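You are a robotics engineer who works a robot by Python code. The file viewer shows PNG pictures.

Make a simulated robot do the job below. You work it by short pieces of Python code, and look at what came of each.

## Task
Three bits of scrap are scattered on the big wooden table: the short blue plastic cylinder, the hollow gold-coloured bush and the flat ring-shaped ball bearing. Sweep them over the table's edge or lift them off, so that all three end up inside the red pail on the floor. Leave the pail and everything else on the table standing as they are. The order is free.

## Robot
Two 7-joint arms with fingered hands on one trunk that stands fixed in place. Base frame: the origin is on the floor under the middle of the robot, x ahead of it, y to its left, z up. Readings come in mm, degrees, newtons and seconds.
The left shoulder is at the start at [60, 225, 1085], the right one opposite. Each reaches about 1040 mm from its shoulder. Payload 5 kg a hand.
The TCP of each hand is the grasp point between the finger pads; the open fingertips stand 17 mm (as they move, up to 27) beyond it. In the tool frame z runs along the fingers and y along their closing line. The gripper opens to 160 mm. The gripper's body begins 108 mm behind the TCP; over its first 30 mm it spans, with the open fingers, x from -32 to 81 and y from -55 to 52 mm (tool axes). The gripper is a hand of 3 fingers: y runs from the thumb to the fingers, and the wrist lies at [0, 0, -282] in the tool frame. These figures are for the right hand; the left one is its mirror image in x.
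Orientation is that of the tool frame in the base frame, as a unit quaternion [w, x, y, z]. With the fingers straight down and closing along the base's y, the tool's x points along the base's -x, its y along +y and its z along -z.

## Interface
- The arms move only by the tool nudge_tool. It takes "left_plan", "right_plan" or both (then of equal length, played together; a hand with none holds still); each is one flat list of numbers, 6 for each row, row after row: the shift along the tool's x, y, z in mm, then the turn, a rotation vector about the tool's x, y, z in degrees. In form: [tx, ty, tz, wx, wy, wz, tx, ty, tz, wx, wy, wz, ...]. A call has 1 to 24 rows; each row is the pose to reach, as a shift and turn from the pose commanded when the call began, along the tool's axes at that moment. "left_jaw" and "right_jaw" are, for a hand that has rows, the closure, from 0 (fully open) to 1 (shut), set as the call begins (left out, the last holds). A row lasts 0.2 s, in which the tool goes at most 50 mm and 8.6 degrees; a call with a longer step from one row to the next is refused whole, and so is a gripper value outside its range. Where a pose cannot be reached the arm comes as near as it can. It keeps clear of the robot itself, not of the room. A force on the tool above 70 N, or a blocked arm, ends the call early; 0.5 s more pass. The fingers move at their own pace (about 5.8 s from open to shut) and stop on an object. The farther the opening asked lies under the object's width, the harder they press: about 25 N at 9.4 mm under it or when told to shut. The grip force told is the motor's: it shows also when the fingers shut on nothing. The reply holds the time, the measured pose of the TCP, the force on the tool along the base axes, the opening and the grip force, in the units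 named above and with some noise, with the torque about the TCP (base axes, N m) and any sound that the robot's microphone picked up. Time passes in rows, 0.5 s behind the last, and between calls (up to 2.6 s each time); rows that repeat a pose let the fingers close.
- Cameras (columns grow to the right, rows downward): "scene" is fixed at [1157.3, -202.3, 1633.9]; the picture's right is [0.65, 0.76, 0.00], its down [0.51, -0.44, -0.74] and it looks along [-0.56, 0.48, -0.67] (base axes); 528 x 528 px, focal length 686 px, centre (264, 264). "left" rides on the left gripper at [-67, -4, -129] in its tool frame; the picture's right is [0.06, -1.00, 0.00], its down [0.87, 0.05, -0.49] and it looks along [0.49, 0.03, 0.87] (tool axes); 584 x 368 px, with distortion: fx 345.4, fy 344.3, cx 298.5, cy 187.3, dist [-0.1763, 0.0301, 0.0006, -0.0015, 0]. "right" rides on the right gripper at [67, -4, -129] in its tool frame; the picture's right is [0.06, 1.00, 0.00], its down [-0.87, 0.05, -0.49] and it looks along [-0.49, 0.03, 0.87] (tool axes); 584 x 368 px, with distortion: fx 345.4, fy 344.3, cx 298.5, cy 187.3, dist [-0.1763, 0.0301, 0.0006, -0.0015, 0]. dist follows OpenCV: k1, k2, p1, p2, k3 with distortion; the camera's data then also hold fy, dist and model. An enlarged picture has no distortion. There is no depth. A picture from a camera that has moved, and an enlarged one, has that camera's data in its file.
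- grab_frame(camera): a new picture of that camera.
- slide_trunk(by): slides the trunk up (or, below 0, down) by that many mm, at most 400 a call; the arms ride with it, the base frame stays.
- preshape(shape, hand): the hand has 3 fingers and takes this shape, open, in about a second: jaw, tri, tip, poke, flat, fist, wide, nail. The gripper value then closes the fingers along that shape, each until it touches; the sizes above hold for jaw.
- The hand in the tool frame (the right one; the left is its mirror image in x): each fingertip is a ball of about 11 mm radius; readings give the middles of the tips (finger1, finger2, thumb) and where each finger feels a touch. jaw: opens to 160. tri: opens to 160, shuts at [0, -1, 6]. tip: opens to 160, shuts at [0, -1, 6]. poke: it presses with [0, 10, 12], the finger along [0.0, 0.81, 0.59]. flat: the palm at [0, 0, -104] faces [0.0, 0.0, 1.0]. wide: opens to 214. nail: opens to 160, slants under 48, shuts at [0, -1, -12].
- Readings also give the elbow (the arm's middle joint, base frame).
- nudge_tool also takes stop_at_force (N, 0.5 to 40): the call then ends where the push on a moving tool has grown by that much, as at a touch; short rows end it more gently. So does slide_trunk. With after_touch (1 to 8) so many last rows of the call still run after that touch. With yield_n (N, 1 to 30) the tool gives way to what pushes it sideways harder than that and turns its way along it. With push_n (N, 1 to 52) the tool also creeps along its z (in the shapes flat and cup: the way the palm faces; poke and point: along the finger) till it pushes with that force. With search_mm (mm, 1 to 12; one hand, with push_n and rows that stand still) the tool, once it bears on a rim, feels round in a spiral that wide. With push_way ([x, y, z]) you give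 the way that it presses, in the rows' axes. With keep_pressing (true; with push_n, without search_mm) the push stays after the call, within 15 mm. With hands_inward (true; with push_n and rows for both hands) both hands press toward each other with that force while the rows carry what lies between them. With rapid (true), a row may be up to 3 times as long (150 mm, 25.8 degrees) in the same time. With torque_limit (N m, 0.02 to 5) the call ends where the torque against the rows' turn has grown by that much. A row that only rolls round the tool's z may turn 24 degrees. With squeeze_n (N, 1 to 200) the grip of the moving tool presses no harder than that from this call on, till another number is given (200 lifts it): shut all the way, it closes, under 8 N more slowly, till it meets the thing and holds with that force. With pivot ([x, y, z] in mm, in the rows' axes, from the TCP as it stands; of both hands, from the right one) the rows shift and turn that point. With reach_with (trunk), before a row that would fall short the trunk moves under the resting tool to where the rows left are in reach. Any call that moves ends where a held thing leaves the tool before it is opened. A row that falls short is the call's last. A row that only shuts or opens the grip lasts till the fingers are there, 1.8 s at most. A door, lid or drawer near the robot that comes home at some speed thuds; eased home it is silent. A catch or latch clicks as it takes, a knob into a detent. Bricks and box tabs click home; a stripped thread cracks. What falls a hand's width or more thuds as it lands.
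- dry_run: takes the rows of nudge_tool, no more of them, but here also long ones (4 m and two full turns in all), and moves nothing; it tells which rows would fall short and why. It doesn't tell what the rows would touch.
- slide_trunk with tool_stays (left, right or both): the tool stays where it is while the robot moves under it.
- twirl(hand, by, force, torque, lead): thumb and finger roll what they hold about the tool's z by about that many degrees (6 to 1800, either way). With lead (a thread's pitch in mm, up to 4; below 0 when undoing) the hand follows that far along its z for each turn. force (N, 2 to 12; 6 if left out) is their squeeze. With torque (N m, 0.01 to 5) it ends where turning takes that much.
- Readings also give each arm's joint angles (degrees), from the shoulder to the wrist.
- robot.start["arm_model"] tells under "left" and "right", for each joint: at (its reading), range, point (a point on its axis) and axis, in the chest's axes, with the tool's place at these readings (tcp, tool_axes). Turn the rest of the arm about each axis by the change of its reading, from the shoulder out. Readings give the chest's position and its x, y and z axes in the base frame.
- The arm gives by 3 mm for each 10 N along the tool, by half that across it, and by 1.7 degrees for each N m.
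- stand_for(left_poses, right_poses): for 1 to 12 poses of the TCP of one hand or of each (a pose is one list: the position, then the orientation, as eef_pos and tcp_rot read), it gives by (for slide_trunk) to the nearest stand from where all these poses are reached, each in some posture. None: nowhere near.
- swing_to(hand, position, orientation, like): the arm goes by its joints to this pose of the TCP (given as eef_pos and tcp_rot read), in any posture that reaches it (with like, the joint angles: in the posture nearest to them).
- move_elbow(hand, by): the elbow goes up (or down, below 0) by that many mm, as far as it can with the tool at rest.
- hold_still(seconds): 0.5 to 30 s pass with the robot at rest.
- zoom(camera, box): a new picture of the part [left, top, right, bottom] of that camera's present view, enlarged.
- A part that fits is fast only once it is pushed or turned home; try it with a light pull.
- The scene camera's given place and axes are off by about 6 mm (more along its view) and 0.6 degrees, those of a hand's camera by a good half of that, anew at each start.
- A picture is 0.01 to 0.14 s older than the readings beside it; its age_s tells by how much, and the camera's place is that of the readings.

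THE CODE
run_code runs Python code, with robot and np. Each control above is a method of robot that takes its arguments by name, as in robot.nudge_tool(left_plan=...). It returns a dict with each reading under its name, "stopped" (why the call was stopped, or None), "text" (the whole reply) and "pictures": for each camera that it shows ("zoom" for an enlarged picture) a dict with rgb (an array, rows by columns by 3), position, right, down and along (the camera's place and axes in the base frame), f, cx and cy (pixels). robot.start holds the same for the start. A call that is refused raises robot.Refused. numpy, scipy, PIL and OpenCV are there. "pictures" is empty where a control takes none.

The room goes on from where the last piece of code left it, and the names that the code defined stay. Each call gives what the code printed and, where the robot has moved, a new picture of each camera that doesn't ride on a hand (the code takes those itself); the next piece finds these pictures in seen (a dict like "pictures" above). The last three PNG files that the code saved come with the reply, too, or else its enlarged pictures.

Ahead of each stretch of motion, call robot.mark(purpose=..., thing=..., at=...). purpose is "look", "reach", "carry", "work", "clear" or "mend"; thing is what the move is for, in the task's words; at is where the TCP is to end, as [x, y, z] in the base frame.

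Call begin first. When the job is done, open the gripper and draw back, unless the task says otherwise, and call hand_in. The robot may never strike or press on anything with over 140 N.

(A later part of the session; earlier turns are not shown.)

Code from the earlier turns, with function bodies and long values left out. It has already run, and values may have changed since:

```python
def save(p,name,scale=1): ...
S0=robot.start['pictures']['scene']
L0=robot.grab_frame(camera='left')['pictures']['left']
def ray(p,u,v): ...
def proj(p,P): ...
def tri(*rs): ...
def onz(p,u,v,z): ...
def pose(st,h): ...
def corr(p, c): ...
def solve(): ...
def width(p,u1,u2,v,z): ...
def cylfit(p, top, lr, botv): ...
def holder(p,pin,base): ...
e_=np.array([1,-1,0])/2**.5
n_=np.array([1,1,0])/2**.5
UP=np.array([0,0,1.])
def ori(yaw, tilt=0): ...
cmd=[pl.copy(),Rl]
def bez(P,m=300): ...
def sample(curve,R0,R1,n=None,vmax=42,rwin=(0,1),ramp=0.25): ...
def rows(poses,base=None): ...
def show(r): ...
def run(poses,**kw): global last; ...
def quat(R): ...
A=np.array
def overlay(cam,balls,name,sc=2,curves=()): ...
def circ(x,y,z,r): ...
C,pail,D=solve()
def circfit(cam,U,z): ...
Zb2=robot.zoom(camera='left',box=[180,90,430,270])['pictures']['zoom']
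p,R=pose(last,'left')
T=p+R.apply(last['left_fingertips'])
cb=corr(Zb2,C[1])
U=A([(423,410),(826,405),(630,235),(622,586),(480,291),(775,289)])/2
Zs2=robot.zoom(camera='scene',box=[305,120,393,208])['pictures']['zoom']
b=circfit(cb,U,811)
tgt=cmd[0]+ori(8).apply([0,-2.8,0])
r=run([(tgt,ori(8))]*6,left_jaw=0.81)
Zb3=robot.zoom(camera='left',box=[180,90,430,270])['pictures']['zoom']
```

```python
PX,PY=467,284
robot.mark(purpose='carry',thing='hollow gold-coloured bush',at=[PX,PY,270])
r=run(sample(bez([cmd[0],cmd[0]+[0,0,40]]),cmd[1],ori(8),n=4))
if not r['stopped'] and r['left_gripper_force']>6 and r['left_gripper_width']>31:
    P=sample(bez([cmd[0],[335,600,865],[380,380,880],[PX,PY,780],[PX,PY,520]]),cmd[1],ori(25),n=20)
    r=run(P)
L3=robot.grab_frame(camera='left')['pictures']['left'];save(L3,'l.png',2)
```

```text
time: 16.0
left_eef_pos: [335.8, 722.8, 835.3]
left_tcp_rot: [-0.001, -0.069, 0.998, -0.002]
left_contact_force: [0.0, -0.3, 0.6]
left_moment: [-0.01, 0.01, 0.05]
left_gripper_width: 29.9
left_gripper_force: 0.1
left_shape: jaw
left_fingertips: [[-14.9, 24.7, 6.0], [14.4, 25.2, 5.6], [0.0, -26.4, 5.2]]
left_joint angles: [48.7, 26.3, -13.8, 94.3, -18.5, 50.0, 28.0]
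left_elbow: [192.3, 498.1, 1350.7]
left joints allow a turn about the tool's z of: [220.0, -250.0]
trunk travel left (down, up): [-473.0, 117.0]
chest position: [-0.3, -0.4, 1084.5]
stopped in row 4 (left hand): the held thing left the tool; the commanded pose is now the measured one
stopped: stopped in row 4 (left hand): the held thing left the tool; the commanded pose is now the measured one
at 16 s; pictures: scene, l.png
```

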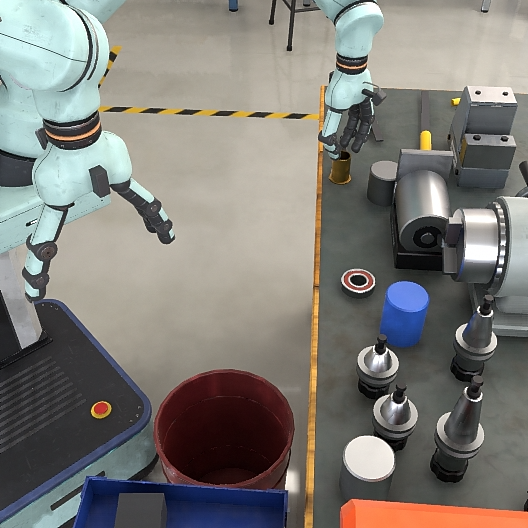

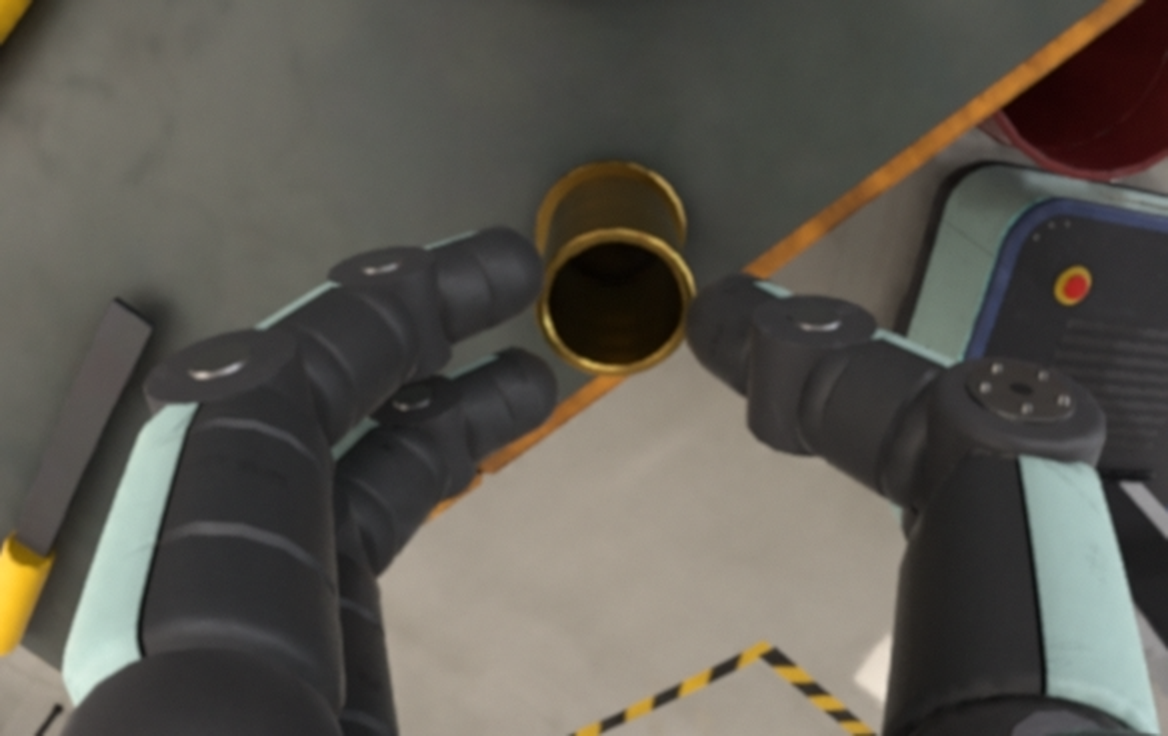

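```python
Zb4=robot.zoom(camera='left',box=[220,60,400,210])['pictures']['zoom']
p,R=pose(last,'left');T=p+R.apply(last['left_fingertips'])
c3=corr(L3,C[1])
b=circfit(c3,A([(539,305),(696,300),(615,228),(618,375)])/2,812);print(b)
overlay(corr(Zb4,C[1]),list(zip(T,(11,11,12))),'z1.png',curves=[circ(*b[:2],812,19.7),circ(*b[:2],755.5,24)])
Zs3=robot.zoom(camera='scene',box=[300,70,430,200])['pictures']['zoom']
overlay(corr(Zs3,C[0]),list(zip(T,(11,11,12))),'z2.png',curves=[circ(*b[:2],812,19.7),circ(*b[:2],755.5,24),circ(445,743.8,824,35)])
E0=1004/2**.5
def ST(s,t,z): return s*e_+(t+E0)*n_+z*UP
def st_(P): return A([P[:3]@e_,P[:3]@n_-E0,P[2]])
cs=corr(S0,C[0]);cl=corr(L0,C[1])
for n,P in dict(D,bushnow=A([*b[:2],812]),pail=pail[:3],plate=tri(ray(cs,401,149.5),ray(cl,133,78))[0],motorFL=onz(cs,394.5,268,751)).items(): print(n,st_(P))
# finger joints, from both cameras
s3=corr(Zs3,C[0])
```

```text
[335.4 723.8  19.4]
seam1 [ 59.6   0.8 748.3]
bearing [ 59.   71.1 767.9]
bush [-259.9   71.   812.9]
flange [-259.9   71.1  756.6]
grey [-211.3  130.7  825.8]
grey2 [458.3  72.  826.2]
pin2 [379.4 111.2 881.9]
estop [  26.3 -493.3  259.5]
seam2 [-378.8   -0.9  748.5]
bushB [-276.2   43.9  812.1]
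bushnow [-274.6   39.1  812. ]
pail [ 129.1 -178.9  384.5]
plate [-153.4  142.8  913.2]
motorFL [  2.3 142.  751. ]
at 16 s; pictures: z1.png, z2.png
```

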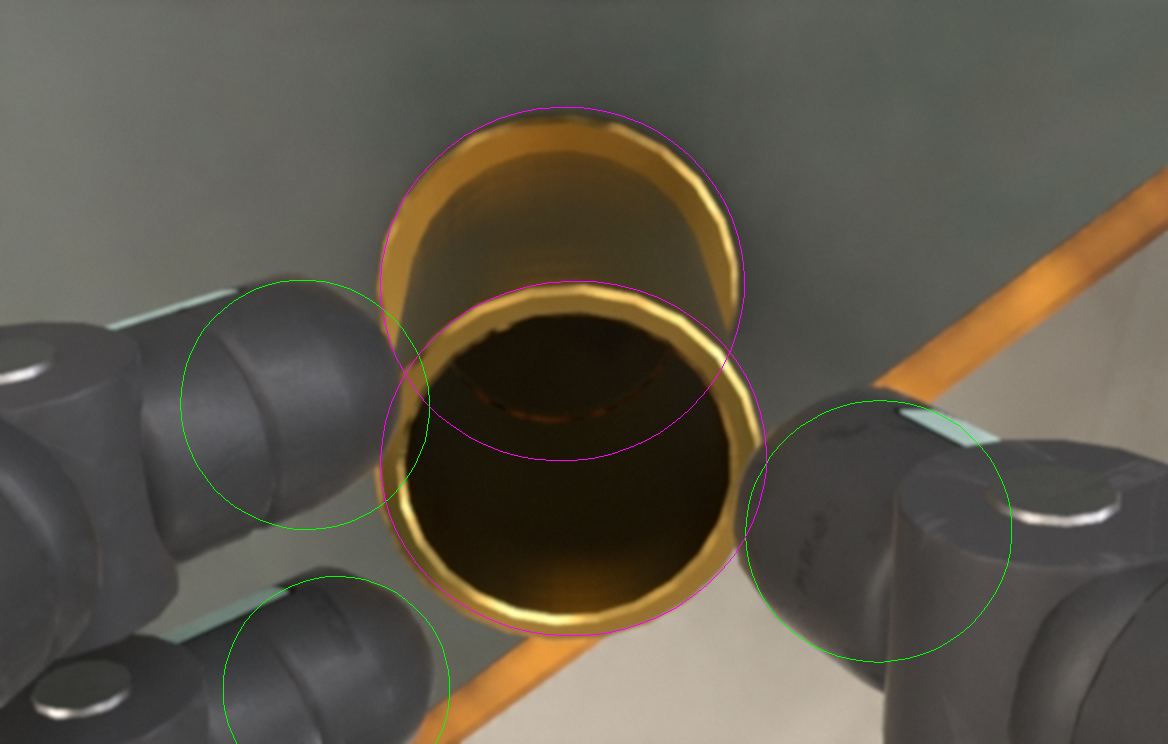

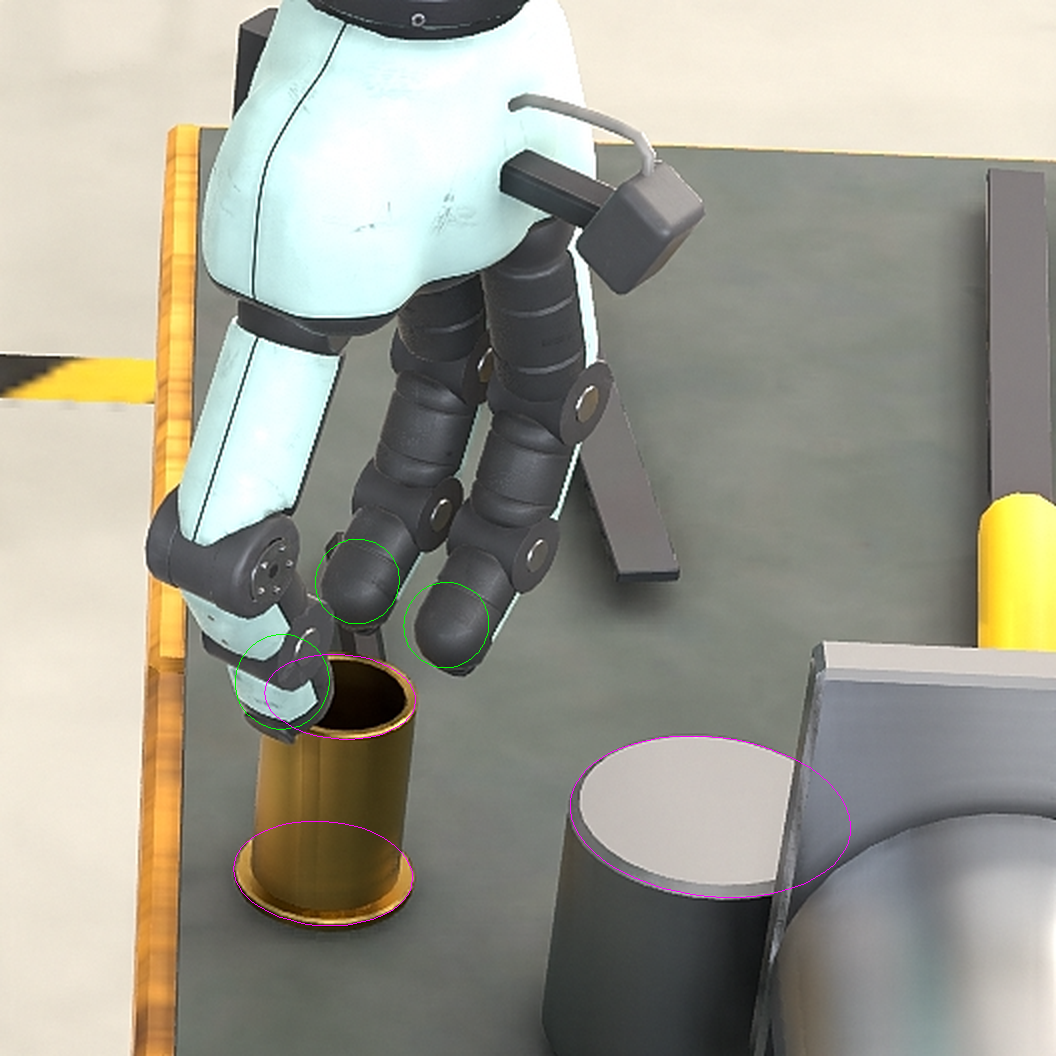

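```python
tgt=A([335.2,724,785])-ori(38).apply([0,1.2,0])
robot.mark(purpose='mend',thing='hollow gold-coloured bush',at=[float(x) for x in tgt])
p0=cmd[0].copy()
fr=[0,0.02,0.06,0.15,0.35,0.65,0.9,1];yw=[12,18,25,32,37,38,38,38]
r=run([(p0+(tgt-p0)*f,ori(y)) for f,y in zip(fr,yw)],left_jaw=0.66)
Zb2=robot.zoom(camera='left',box=[180,100,430,290])['pictures']['zoom']
p,R=pose(last,'left');T=p+R.apply(last['left_fingertips'])
overlay(corr(Zb2,C[1]),list(zip(T,(11,11,12))),'z1.png',curves=[circ(335.2,724,812,19.7),circ(335.2,724,755.5,24)])
```

```text
time: 17.9
left_eef_pos: [336.3, 723.8, 785.0]
left_tcp_rot: [0.0, -0.327, 0.945, -0.002]
left_contact_force: [-0.1, 0.7, -0.1]
left_moment: [-0.01, 0.03, 0.0]
left_gripper_width: 54.3
left_gripper_force: 0.1
left_shape: jaw
left_fingertips: [[-14.5, 38.3, 6.4], [15.3, 38.0, 7.4], [0.4, -38.5, 4.8]]
left_joint angles: [45.5, 31.9, -20.3, 94.5, -9.4, 43.5, 54.3]
left_elbow: [220.4, 507.0, 1321.1]
left joints allow a turn about the tool's z of: [260.0, -220.0]
trunk travel left (down, up): [-473.0, 117.0]
chest position: [-0.2, -0.4, 1084.5]
stopped: None
at 18 s; pictures: scene, z1.png
```

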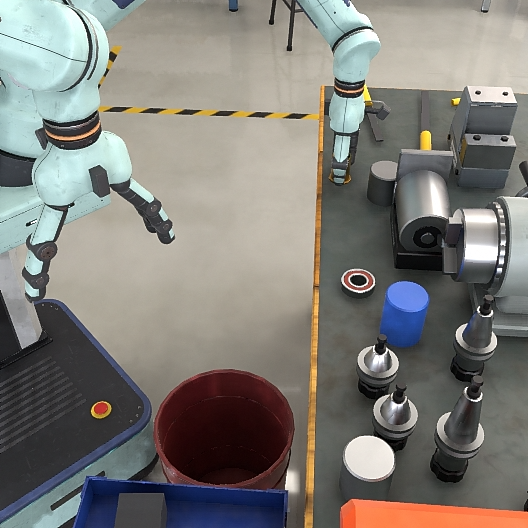

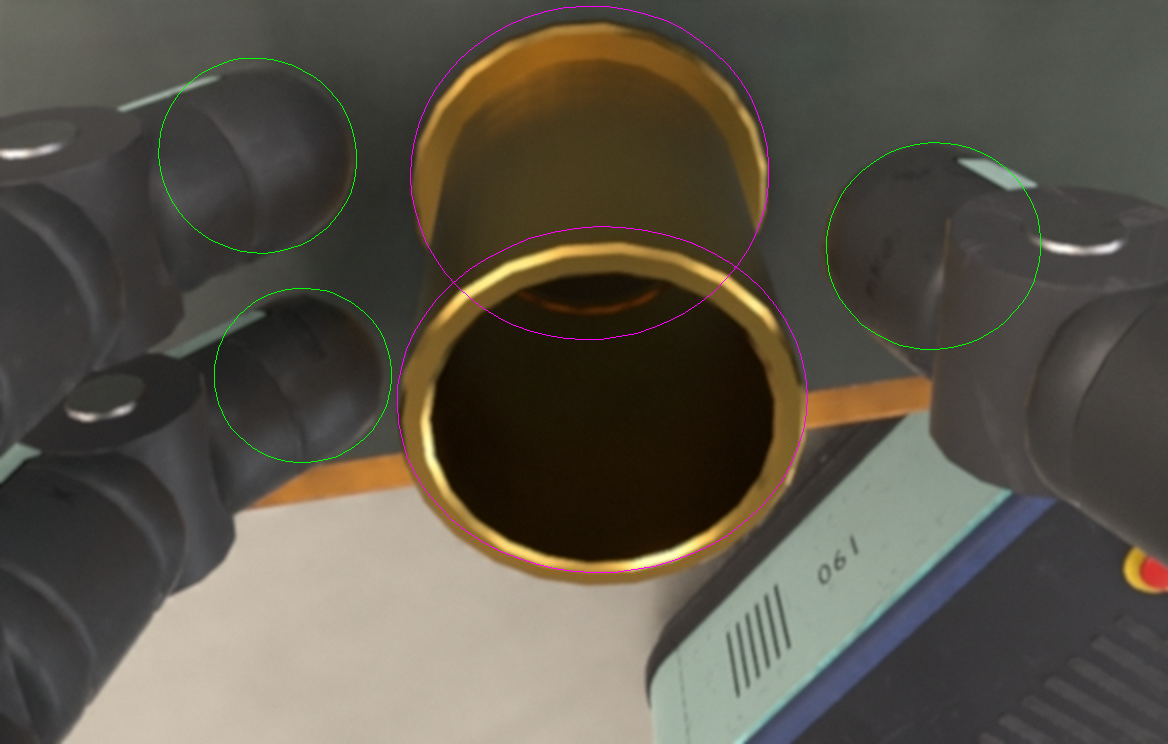

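```python
tgt=cmd[0]+cmd[1].apply([1.2,-0.5,0])
r=run([(tgt,cmd[1])]*4,left_jaw=0.812)
if len(r.get('left_touch') or [])==3 and r['left_gripper_force']>6:
    goal=ST(-30,60,785)
    robot.mark(purpose='work',thing='hollow gold-coloured bush',at=[float(x) for x in goal])
    P=sample(bez([cmd[0],ST(-190,40,785),ST(-120,48,785),goal]),cmd[1],ori(15),n=11,rwin=(0.5,1))
    r=run(P)
L4=robot.grab_frame(camera='left')['pictures']['left'];save(L4,'l.png',2)
Zs4=robot.zoom(camera='scene',box=[290,130,470,310])['pictures']['zoom'];save(Zs4,'z1.png',2)
```

```text
time: 19.1
left_eef_pos: [335.1, 722.8, 784.9]
left_tcp_rot: [0.001, -0.327, 0.945, -0.001]
left_contact_force: [1.1, -0.3, 0.7]
left_mean force: [0.29, -0.36, 0.06]
left_moment: [0.0, 0.01, 0.01]
left_gripper_width: 33.3
left_gripper_force: 10.3
left_shape: jaw
left_fingertips: [[-15.3, 25.3, 5.3], [15.3, 24.4, 5.9], [0.4, -26.3, 4.1]]
left_touch: [[-10.4, 18.4, 4.8], [11.0, 18.0, 6.5], [-0.3, -16.6, 3.8]]
left_joint angles: [45.4, 31.8, -20.3, 94.8, -9.3, 43.2, 54.4]
left_elbow: [218.8, 508.6, 1326.8]
left joints allow a turn about the tool's z of: [260.0, -220.0]
trunk travel left (down, up): [-473.0, 117.0]
chest position: [-0.3, -0.5, 1084.5]
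stopped: None
time: 21.9
left_eef_pos: [524.0, 565.6, 785.6]
left_tcp_rot: [0.0, -0.131, 0.991, 0.0]
left_contact_force: [-0.3, 1.0, -0.8]
left_moment: [-0.01, 0.0, -0.02]
left_gripper_width: 31.6
left_gripper_force: 5.3
left_shape: jaw
left_fingertips: [[-15.4, 26.0, 5.6], [14.4, 25.6, 6.4], [-0.2, -27.8, 4.5]]
left_touch: [[-10.7, 17.6, 6.3], [11.4, 18.1, 6.1], [0.2, -16.7, 5.2]]
left_joint angles: [22.5, 38.1, -18.2, 93.2, -19.8, 44.7, 63.5]
left_elbow: [313.4, 433.0, 1321.4]
left joints allow a turn about the tool's z of: [260.0, -220.0]
trunk travel left (down, up): [-473.0, 117.0]
chest position: [-0.3, -0.5, 1084.9]
stopped: None
at 22 s; pictures: scene, l.png, z1.png
```

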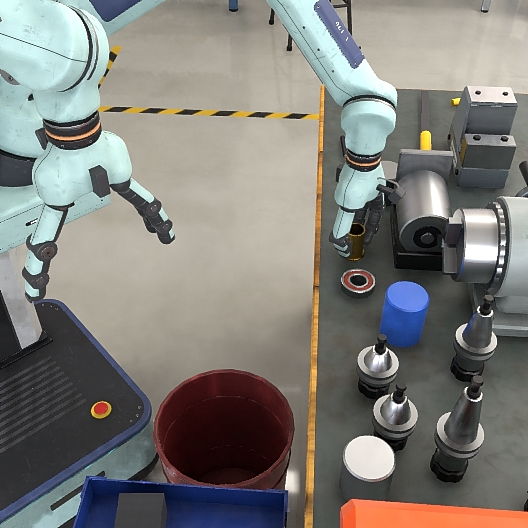

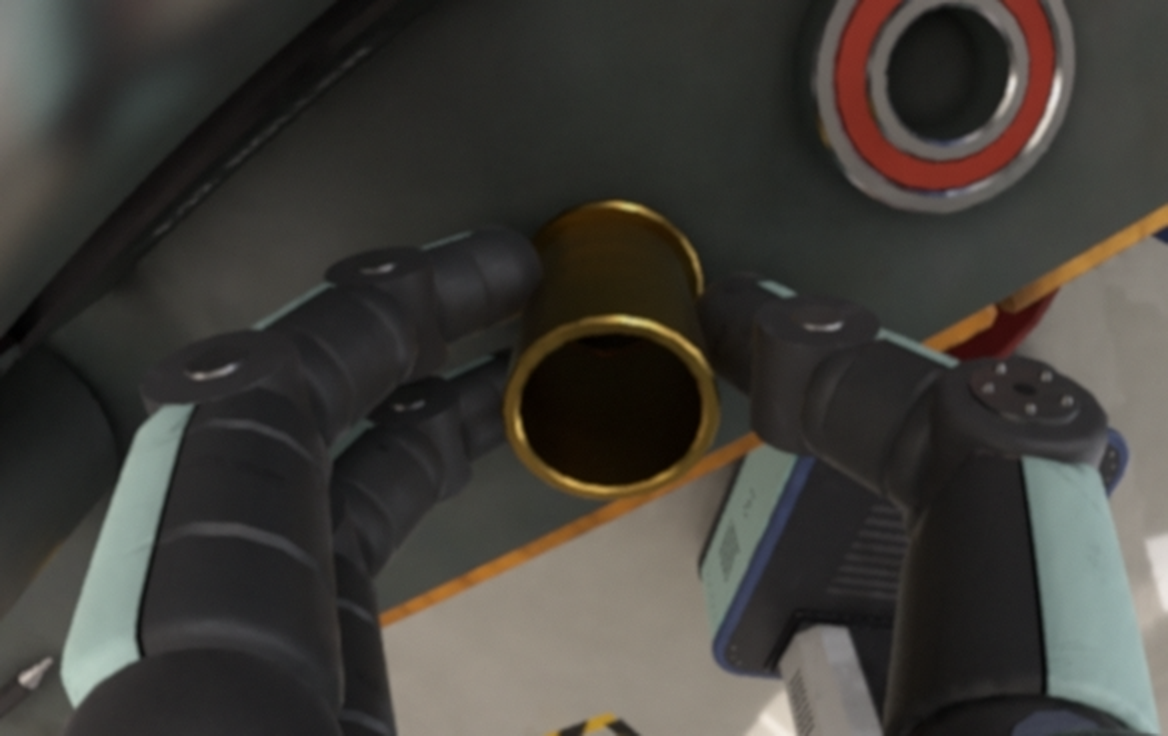

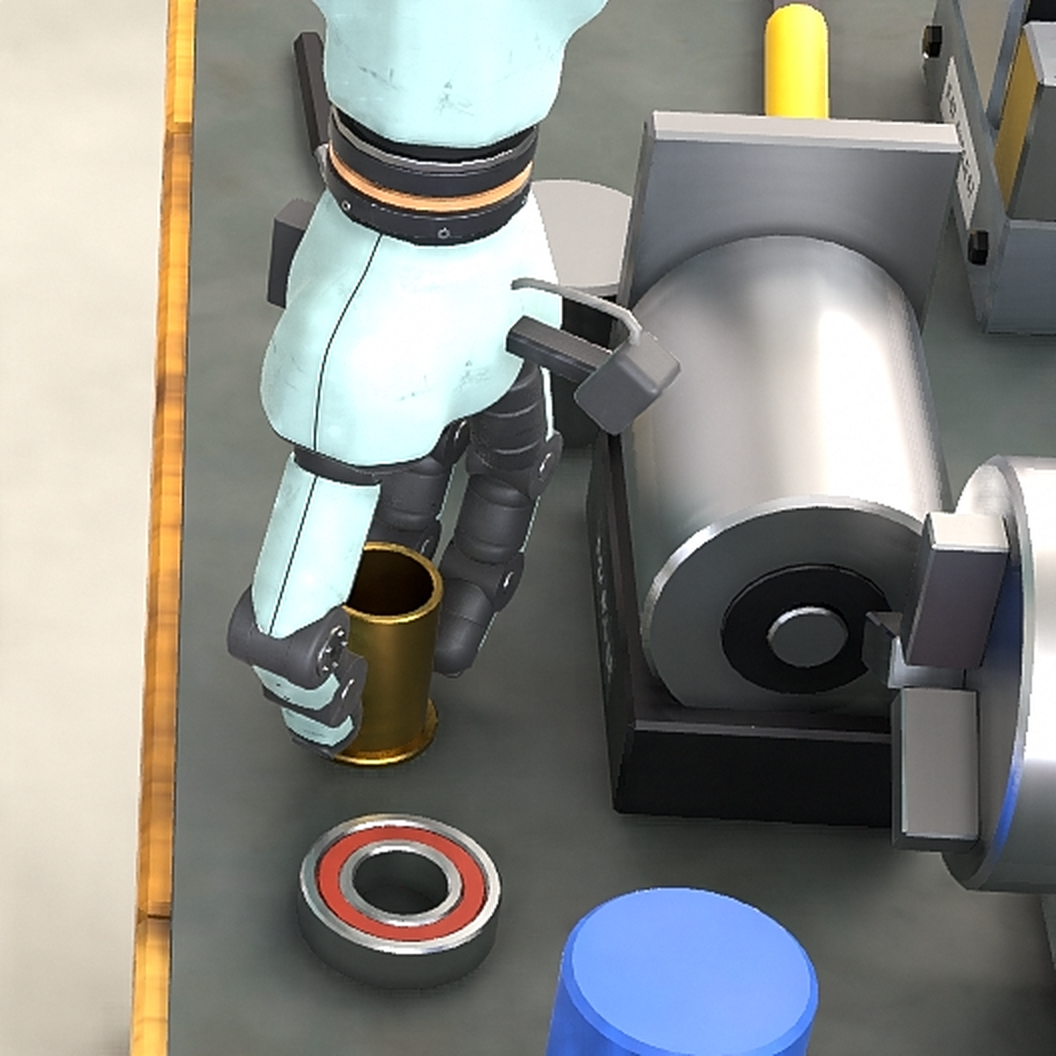

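```python
robot.mark(purpose='carry',thing='hollow gold-coloured bush',at=[PX,PY,300])
r=run([tuple(cmd)]*3,left_jaw=0.85,squeeze_n=25)
if len(r.get('left_touch') or [])==3 and r['left_gripper_force']>12:
    p0=cmd[0].copy()
    r=run([(p0+[0,0,h],cmd[1]) for h in (2,5,7,7,7,7)])
L5=robot.grab_frame(camera='left')['pictures']['left'];save(L5,'l.png',2)
Zs5=robot.zoom(camera='scene',box=[310,200,400,290])['pictures']['zoom'];save(Zs5,'z1.png',1)
```

```text
time: 22.8
left_eef_pos: [523.8, 565.5, 785.2]
left_tcp_rot: [0.0, -0.131, 0.991, 0.0]
left_contact_force: [0.4, -0.9, 0.2]
left_mean force: [0.5, -0.26, -0.24]
left_moment: [0.03, -0.01, -0.01]
left_gripper_width: 31.0
left_gripper_force: 18.2
left_shape: jaw
left_fingertips: [[-14.5, 24.2, 6.4], [14.7, 25.0, 5.7], [0.2, -25.6, 4.0]]
left_touch: [[-11.2, 18.3, 6.1], [10.4, 18.3, 5.9], [-0.8, -17.3, 4.0]]
left_joint angles: [22.5, 38.1, -18.3, 93.3, -19.7, 44.6, 63.6]
left_elbow: [311.6, 437.1, 1320.9]
left joints allow a turn about the tool's z of: [260.0, -220.0]
trunk travel left (down, up): [-473.0, 117.0]
chest position: [-0.2, -0.5, 1084.9]
stopped: None
time: 24.1
left_eef_pos: [523.2, 566.0, 792.1]
left_tcp_rot: [0.0, -0.132, 0.991, 0.0]
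left_contact_force: [0.8, 0.2, -2.9]
left_mean force: [-0.02, 0.15, -3.09]
left_moment: [-0.02, 0.0, 0.02]
left_gripper_width: 31.0
left_gripper_force: 17.8
left_shape: jaw
left_fingertips: [[-14.5, 24.2, 6.4], [14.7, 25.0, 5.7], [0.2, -25.6, 4.0]]
left_touch: [[-11.4, 18.3, 6.1], [11.1, 17.9, 6.8], [-0.7, -16.8, 3.6]]
left_joint angles: [22.3, 37.4, -18.4, 93.2, -20.0, 45.6, 63.1]
left_elbow: [307.8, 433.1, 1325.8]
left joints allow a turn about the tool's z of: [260.0, -220.0]
trunk travel left (down, up): [-473.0, 117.0]
chest position: [-0.2, -0.4, 1084.9]
stopped: None
at 24 s; pictures: scene, l.png, z1.png
```

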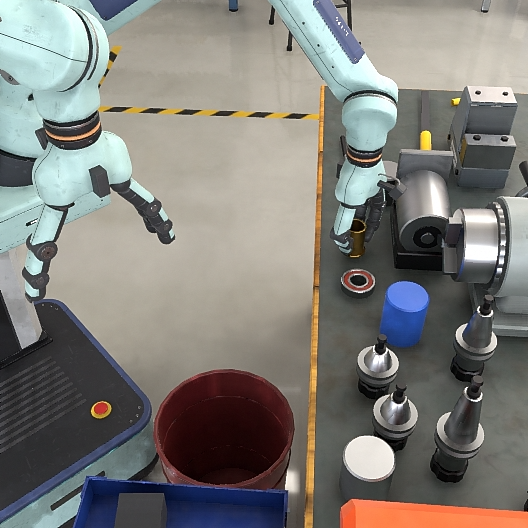

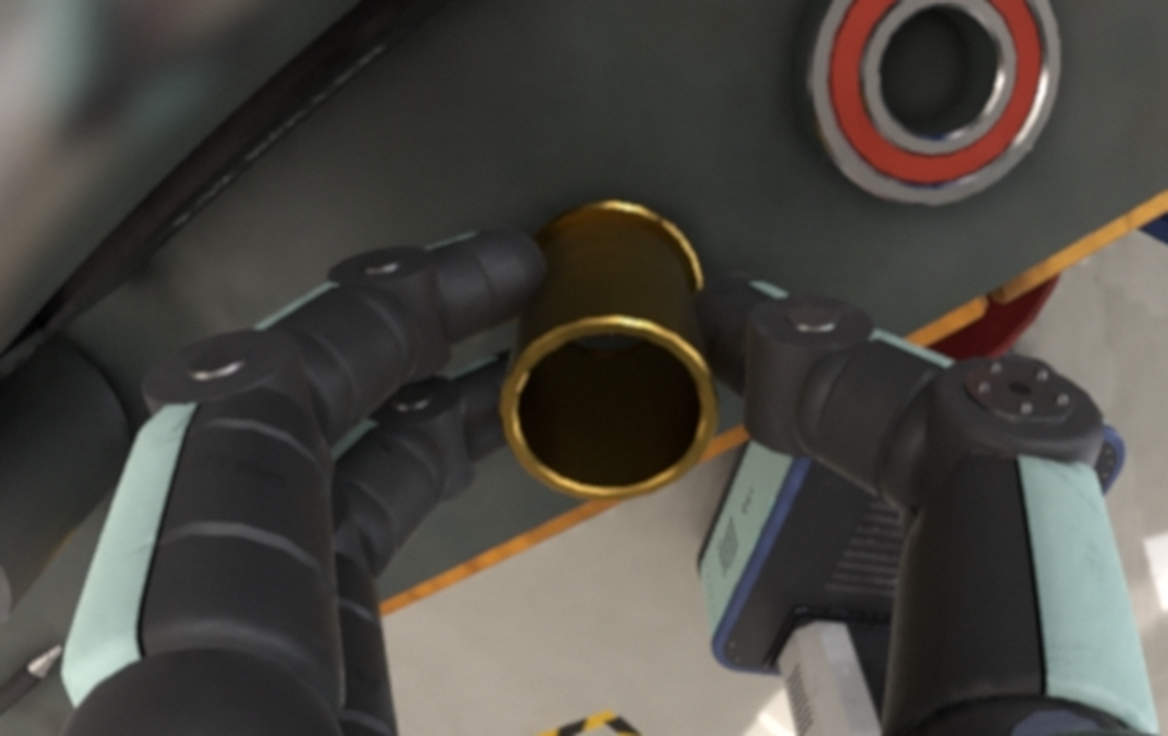

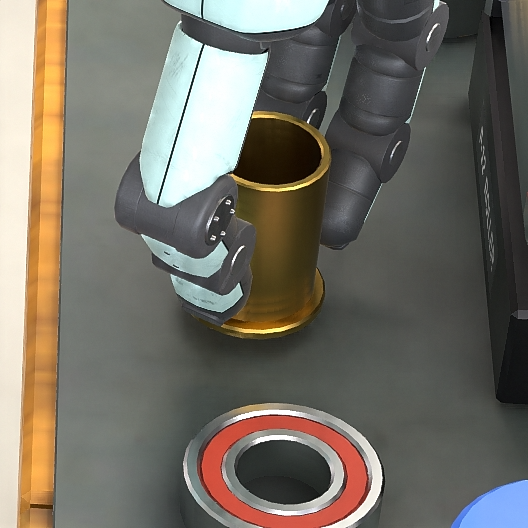

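```python
ZR=260
def topail(ctrl):
    c=bez(ctrl+[A([PX,PY,760.]),A([PX,PY,640.])]);return np.r_[c,bez([c[-1],[PX,PY,ZR]],50)[1:]]
P=sample(topail([cmd[0],ST(20,45,830),ST(110,-60,850),ST(129,-170,830)]),cmd[1],ori(30),n=22,ramp=0.18)
print(A([st_(p) for p,_ in P]))
d=robot.dry_run(left_plan=rows(P));print(d['text'])
if 'every row is in reach' in d['text']:
    r=run(P)
L6=robot.grab_frame(camera='left')['pictures']['left'];save(L6,'l.png',2)
```

```text
[[ -25.6   58.4  795.2]
 [ -12.4   51.6  803.5]
 [   8.6   35.6  813.9]
 [  35.5    7.8  823.2]
 [  62.4  -27.8  827.8]
 [  85.8  -66.2  825.7]
 [ 105.1 -105.2  814.8]
 [ 119.  -140.5  791.2]
 [ 126.4 -164.6  754.3]
 [ 128.9 -175.5  710.8]
 [ 129.4 -178.6  666. ]
 [ 129.4 -178.9  620.9]
 [ 129.4 -178.9  575.9]
 [ 129.4 -178.9  530.9]
 [ 129.4 -178.9  485.9]
 [ 129.4 -178.9  440.9]
 [ 129.4 -178.9  395.9]
 [ 129.4 -178.9  350.9]
 [ 129.4 -178.9  311.1]
 [ 129.4 -178.9  282.7]
 [ 129.4 -178.9  265.7]
 [ 129.4 -178.9  260. ]]
every row is in reach
left fingertips at the last pose, as now bent (base frame): [[469.0, 314.0, 254.0], [443.0, 299.0, 254.0], [482.0, 262.0, 256.0]]
time: 28.9
left_eef_pos: [467.8, 285.2, 261.1]
left_tcp_rot: [0.0, -0.258, 0.966, -0.001]
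left_contact_force: [-0.7, -0.1, -4.0]
left_moment: [-0.01, 0.02, 0.02]
left_gripper_width: 31.0
left_gripper_force: 18.7
left_shape: jaw
left_fingertips: [[-14.5, 24.2, 6.4], [14.7, 25.0, 5.7], [0.2, -25.6, 4.0]]
left_touch: [[-10.9, 17.5, 5.5], [11.5, 17.8, 6.3], [-0.3, -16.0, 4.0]]
left_joint angles: [16.0, 108.6, -21.0, 64.0, 2.8, 3.6, 106.9]
left_elbow: [410.5, 275.8, 893.0]
left joints allow a turn about the tool's z of: [350.0, -130.0]
trunk travel left (down, up): [-473.0, 117.0]
chest position: [-0.2, -0.6, 1084.9]
stopped: None
at 29 s; pictures: scene, l.png
```

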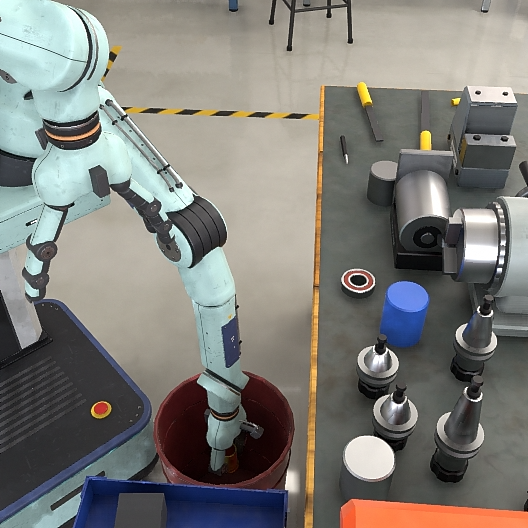

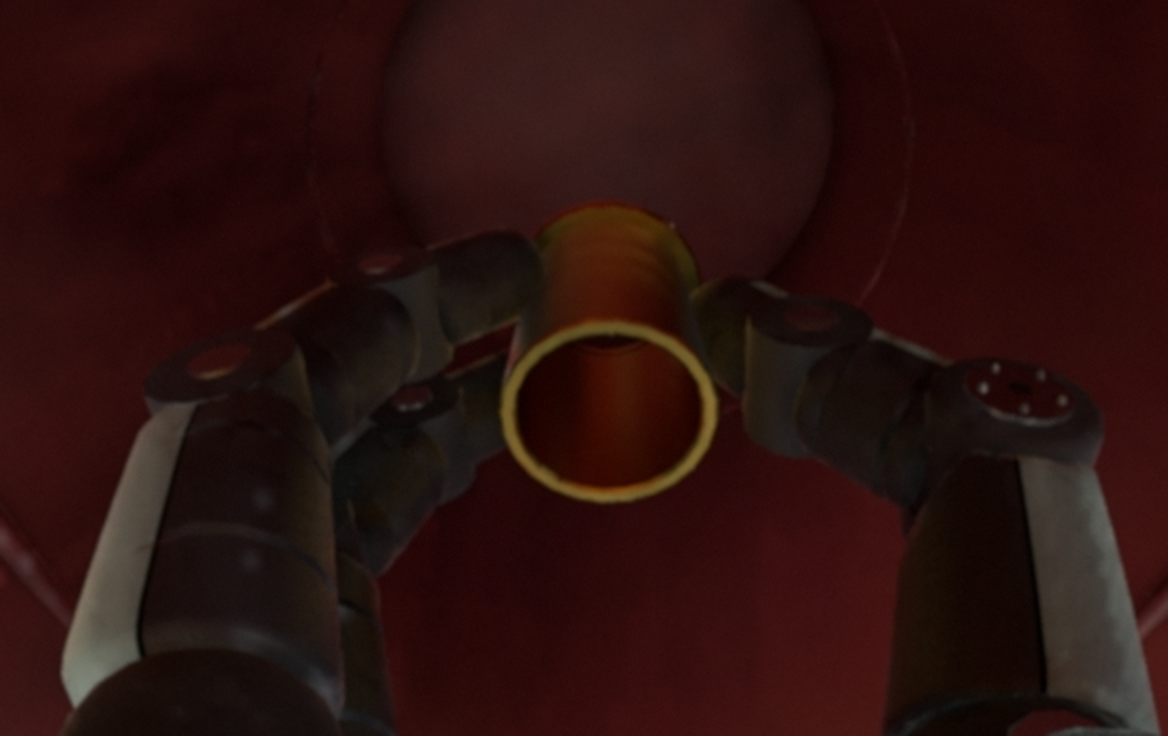

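```python
c4=corr(L4,C[1])
for z in (766,768,770): print(z,circfit(c4,A([(835,70),(1055,55),(935,191),(866,156),(1020,145)])/2,z),circfit(c4,A([(812,75),(1076,55),(935,213)])/2,z-1))
robot.mark(purpose='clear',thing='hollow gold-coloured bush',at=[PX,PY,ZR])
r=run([tuple(cmd)],left_jaw=0.70)
L7=robot.grab_frame(camera='left')['pictures']['left'];save(L7,'l0.png',1)
BX,BY=594,510.5
if not r.get('left_touch') or all(t is None for t in r['left_touch']):
    robot.mark(purpose='reach',thing='flat ring-shaped ball bearing',at=[BX,BY,770])
    def frompail(ctrl):
        c=bez([A([PX,PY,660.]),A([PX,PY,800.])]+ctrl);return np.r_[bez([cmd[0],c[0]],50)[:-1],c]
    P=sample(frompail([ST(120,-150,880),ST(65,50,900),A([BX,BY,870]),A([BX,BY,800])]),cmd[1],ori(35),n=23,ramp=0.18)
    print(A([st_(p) for p,_ in P]))
    r=run(P,left_jaw=0.56)
Zb5=robot.zoom(camera='left',box=[150,50,450,240])['pictures']['zoom']
p,R=pose(last,'left');T=p+R.apply(last['left_fingertips'])
overlay(corr(Zb5,C[1]),list(zip(T,(11,11,12))),'z1.png',curves=[circ(BX,BY,767,31)])
```

```text
766 [594.6 506.4  26. ] [594.2 505.4  31.6]
768 [594.5 507.4  25.6] [594.2 506.4  31.2]
770 [594.5 508.5  25.3] [594.1 507.4  30.8]
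time: 30.3
left_eef_pos: [467.7, 285.3, 261.0]
left_tcp_rot: [0.0, -0.258, 0.966, -0.001]
left_contact_force: [0.4, 0.4, 0.5]
left_mean force: [0.14, -0.04, -0.86]
left_moment: [0.03, 0.0, 0.0]
left_gripper_width: 48.8
left_gripper_force: 0.1
left_shape: jaw
left_fingertips: [[-14.9, 33.8, 6.3], [15.2, 34.6, 6.2], [0.2, -36.5, 4.7]]
left_joint angles: [16.0, 108.6, -21.0, 64.0, 2.8, 3.5, 106.9]
left_elbow: [410.5, 275.8, 893.0]
left joints allow a turn about the tool's z of: [350.0, -130.0]
trunk travel left (down, up): [-473.0, 117.0]
chest position: [-0.3, -0.6, 1084.9]
heard: thud
stopped: None
[[ 129.4 -178.9  265.4]
 [ 129.4 -178.9  281.4]
 [ 129.4 -178.9  308.2]
 [ 129.4 -178.9  345.7]
 [ 129.4 -178.9  390.1]
 [ 129.4 -178.9  434.4]
 [ 129.4 -178.9  478.8]
 [ 129.4 -178.9  523.2]
 [ 129.4 -178.9  567.5]
 [ 129.4 -178.9  611.9]
 [ 129.4 -178.9  656.2]
 [ 129.  -177.5  700.6]
 [ 126.9 -170.7  744.3]
 [ 122.3 -154.9  785.3]
 [ 114.8 -128.4  820. ]
 [ 105.   -93.7  845.6]
 [  93.9  -54.2  862. ]
 [  82.2  -12.1  869.5]
 [  70.4   30.2  865.6]
 [  62.    60.3  846. ]
 [  59.4   69.7  821.4]
 [  59.1   71.   805.4]
 [  59.    71.1  800. ]]
time: 35.5
left_eef_pos: [594.1, 513.2, 800.8]
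left_tcp_rot: [0.0, -0.3, 0.954, 0.0]
left_contact_force: [-0.3, 0.0, -0.1]
left_moment: [0.01, 0.0, 0.0]
left_gripper_width: 69.5
left_gripper_force: 0.0
left_shape: jaw
left_fingertips: [[-15.3, 45.1, 5.0], [14.9, 44.7, 6.1], [0.4, -47.1, 4.8]]
left_joint angles: [6.2, 45.3, -32.8, 85.9, -6.2, 51.3, 78.1]
left_elbow: [366.2, 365.3, 1309.1]
left joints allow a turn about the tool's z of: [280.0, -140.0]
trunk travel left (down, up): [-473.0, 117.0]
chest position: [-0.3, -0.5, 1084.5]
stopped: None
at 35 s; pictures: scene, l0.png, z1.png
```

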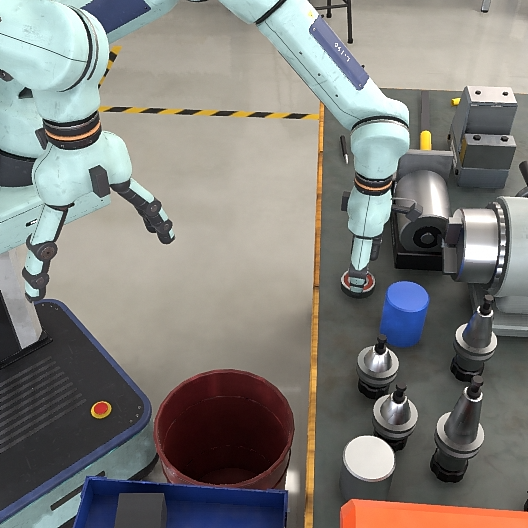

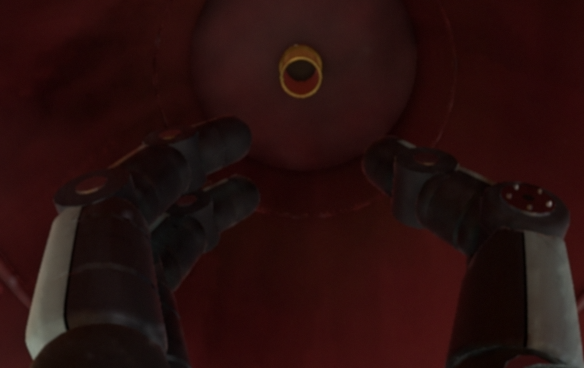

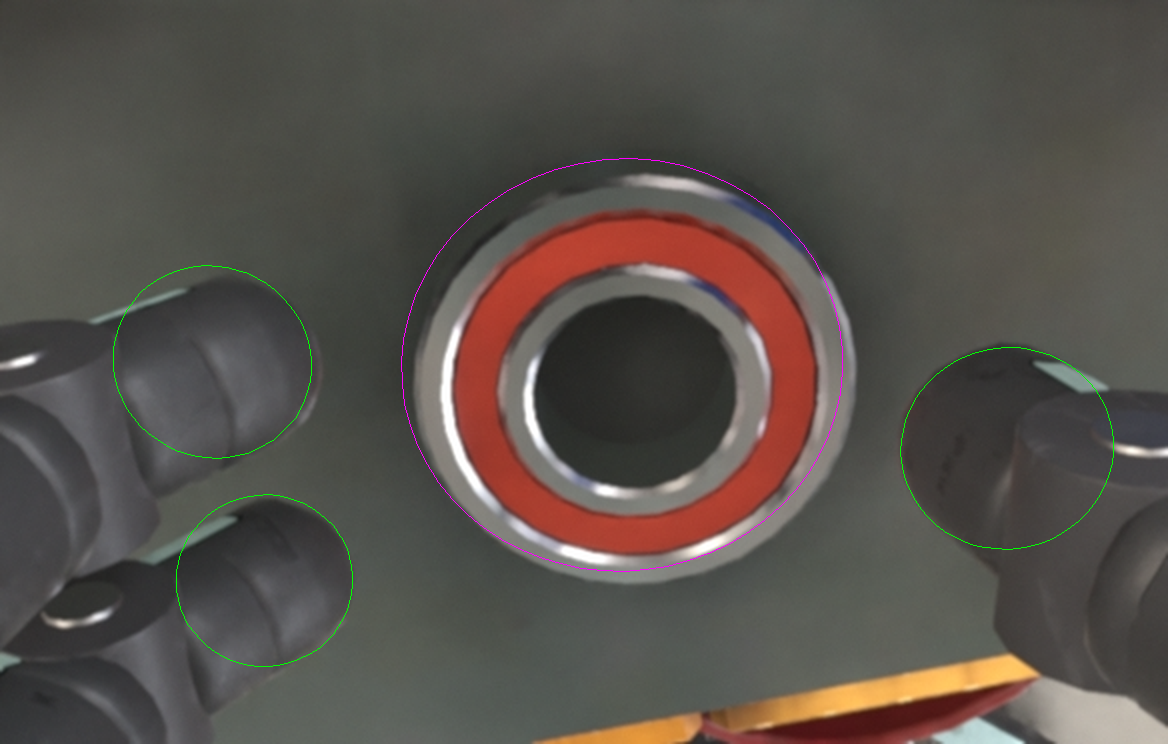

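```python
cb=corr(Zb5,C[1])
U=A([(453,385),(819,380),(638,210),(633,555)])/2
for z in (766,768): print(circfit(cb,U,z))
tgt=A([594,507.5,773])-ori(35).apply([0,1.2,0])
p0=cmd[0].copy()
P=[(np.r_[p0[:2]+(tgt-p0)[:2]*a,p0[2]+(tgt-p0)[2]*b],ori(35)) for a,b in ((.7,.2),(1,.55),(1,.85),(1,1))]
r=run(P)
Zb6=robot.zoom(camera='left',box=[150,70,450,260])['pictures']['zoom']
p,R=pose(last,'left');T=p+R.apply(last['left_fingertips'])
want=p+R.apply([0,1.2,0])
overlay(corr(Zb6,C[1]),list(zip(T,(11,11,12))),'z1.png',curves=[circ(*want[:2],767,31)])
Zs6=robot.zoom(camera='scene',box=[315,230,403,318])['pictures']['zoom']
overlay(corr(Zs6,C[0]),list(zip(T,(11,11,12))),'z2.png',curves=[circ(*want[:2],767,31)])
```

```text
[593.1 507.6  26.2]
[593.8 508.1  25.9]
time: 36.5
left_eef_pos: [596.1, 507.1, 774.3]
left_tcp_rot: [0.0, -0.3, 0.954, 0.001]
left_contact_force: [-0.3, 0.5, -0.1]
left_moment: [0.0, -0.01, -0.03]
left_gripper_width: 69.5
left_gripper_force: 0.0
left_shape: jaw
left_fingertips: [[-15.3, 45.1, 5.0], [14.9, 44.7, 6.1], [0.4, -47.1, 4.8]]
left_joint angles: [7.1, 47.7, -32.0, 85.9, -4.5, 48.3, 78.8]
left_elbow: [374.0, 368.1, 1293.8]
left joints allow a turn about the tool's z of: [290.0, -140.0]
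trunk travel left (down, up): [-473.0, 117.0]
chest position: [-0.2, -0.5, 1084.5]
stopped: None
at 37 s; pictures: scene, z1.png, z2.png
```

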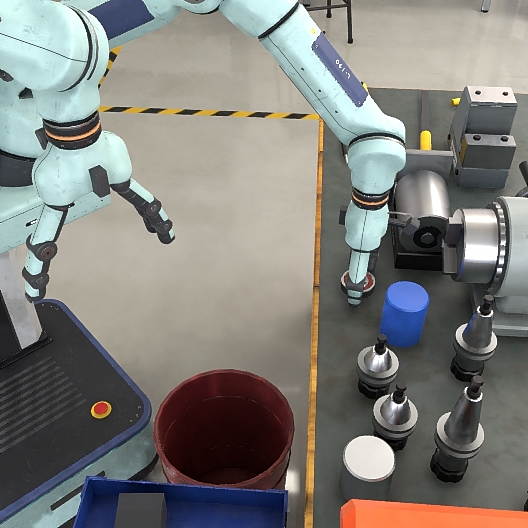

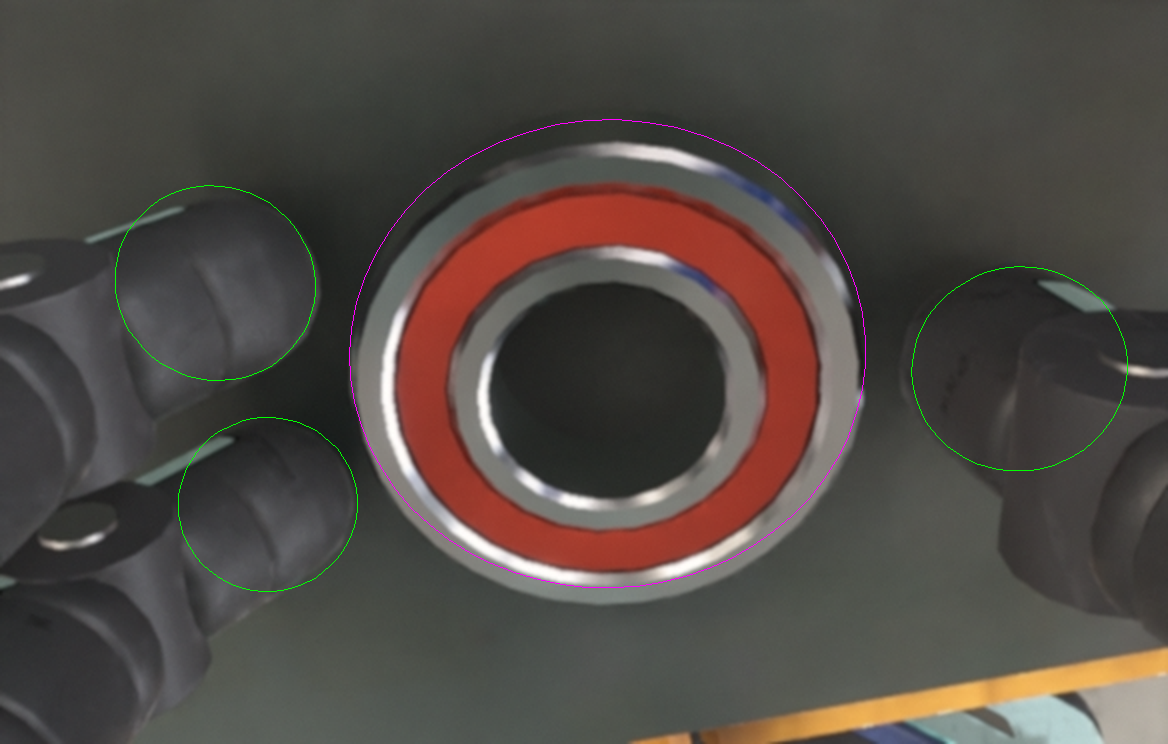

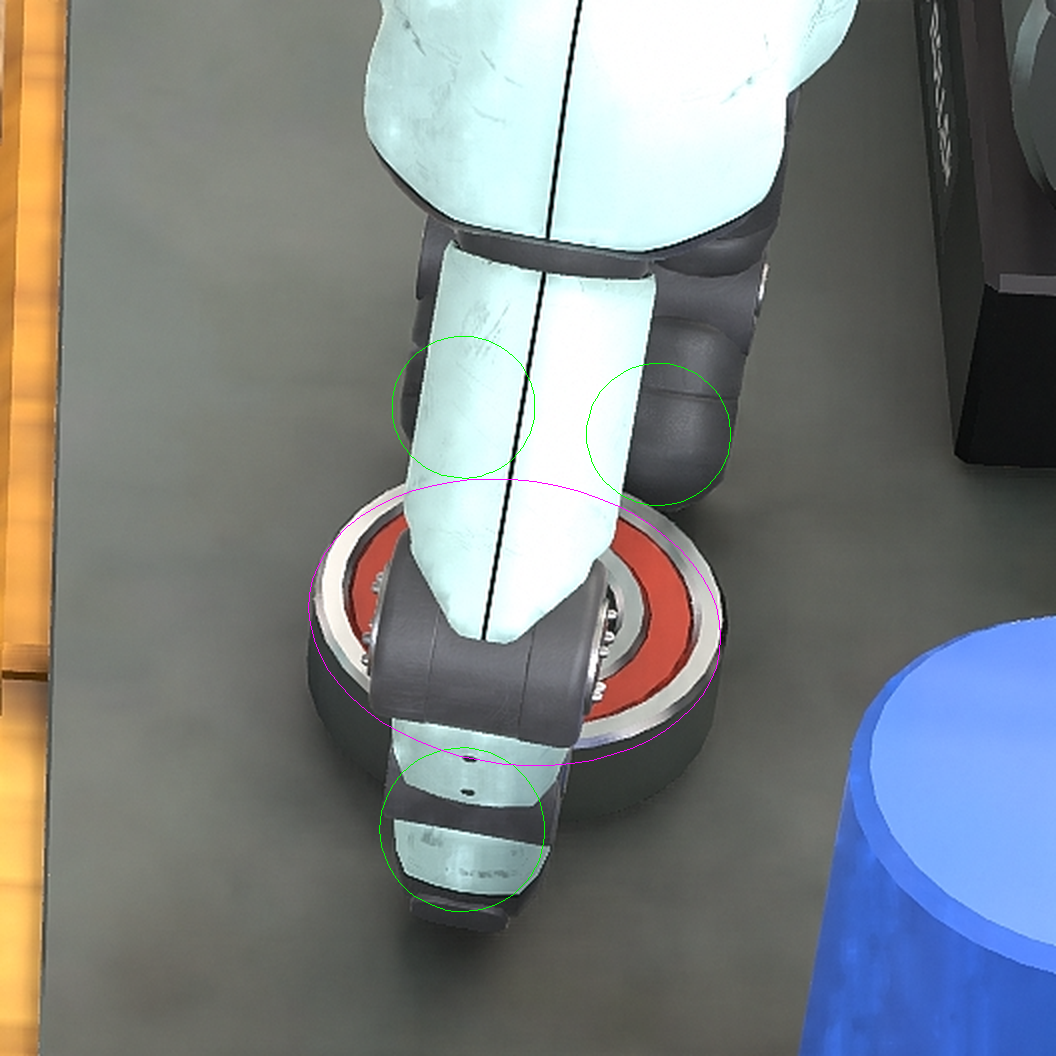

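```python
tgt=cmd[0]+cmd[1].apply([0.7,0,0])
r=run([(tgt,cmd[1])]*4,push_n=2)
```

```text
time: 37.7
left_eef_pos: [594.8, 507.3, 772.9]
left_tcp_rot: [0.0, -0.3, 0.954, 0.002]
left_contact_force: [0.2, -0.3, 1.5]
left_mean force: [0.14, 0.41, 2.51]
left_moment: [0.06, 0.04, -0.06]
left_gripper_width: 69.7
left_gripper_force: 0.0
left_shape: jaw
left_fingertips: [[-15.3, 45.1, 5.0], [14.9, 44.7, 6.1], [0.4, -47.1, 4.8]]
left_touch: [-, [15.5, 45.1, 17.4], -]
left_joint angles: [7.0, 47.8, -32.1, 86.1, -4.5, 48.1, 78.9]
left_elbow: [376.7, 363.1, 1296.7]
left joints allow a turn about the tool's z of: [290.0, -140.0]
trunk travel left (down, up): [-473.0, 117.0]
chest position: [-0.4, -0.6, 1084.5]
stopped: None
at 38 s; pictures: scene
```

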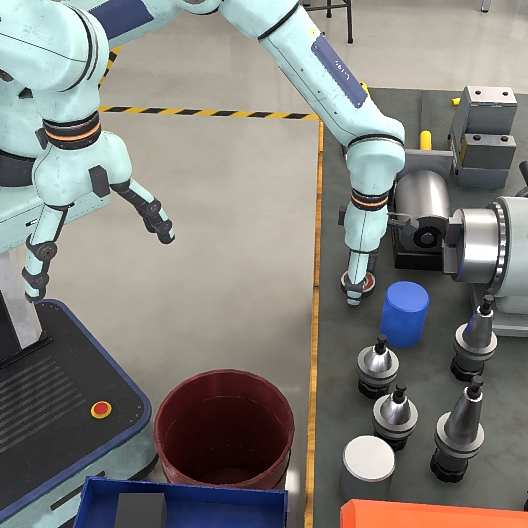

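```python
cmd[0][2]=772.2
tgt=cmd[0]+cmd[1].apply([-0.4,0,-0.9])
r=run([(tgt,cmd[1])]*5,left_jaw=0.70)
tt=r.get('left_touch');print(tt)
def three(r):
    tt=r.get('left_touch');return bool(tt) and '-,' not in str(tt) and '-]' not in str(tt) and 'None' not in str(tt) and "'-'" not in str(tt)
La=robot.grab_frame(camera='left')['pictures']['left'];save(La,'l0.png',2)
if three(r) and r['left_gripper_force']>13:
    robot.mark(purpose='carry',thing='flat ring-shaped ball bearing',at=[PX,PY,ZR])
    p0=cmd[0].copy()
    r=run([(p0+[0,0,h],cmd[1]) for h in (3,8,12,12,12)])
Lb=robot.grab_frame(camera='left')['pictures']['left'];save(Lb,'l.png',2)
Zs5=robot.zoom(camera='scene',box=[315,230,403,318])['pictures']['zoom'];save(Zs5,'z1.png',1)
```

```text
time: 39.6
left_eef_pos: [594.7, 507.5, 773.1]
left_tcp_rot: [0.001, -0.3, 0.954, 0.001]
left_contact_force: [-0.7, 0.2, 1.0]
left_mean force: [-0.57, 0.28, 0.6]
left_moment: [0.07, 0.01, -0.01]
left_gripper_width: 52.6
left_gripper_force: 12.2
left_shape: jaw
left_fingertips: [[-14.5, 37.1, 6.4], [14.7, 36.4, 5.9], [0.4, -36.2, 3.5]]
left_touch: [[-12.5, 29.8, 7.4], [11.3, 29.3, 6.1], [0.0, -28.6, 3.0]]
left_joint angles: [7.0, 47.7, -32.1, 86.2, -4.4, 48.0, 78.9]
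left_elbow: [374.6, 365.0, 1293.7]
left joints allow a turn about the tool's z of: [290.0, -140.0]
trunk travel left (down, up): [-473.0, 117.0]
chest position: [-0.3, -0.6, 1084.5]
stopped: None
[[-12.5, 29.8, 7.4], [11.3, 29.3, 6.1], [0.0, -28.6, 3.0]]
at 40 s; pictures: scene, l0.png, l.png, z1.png
```

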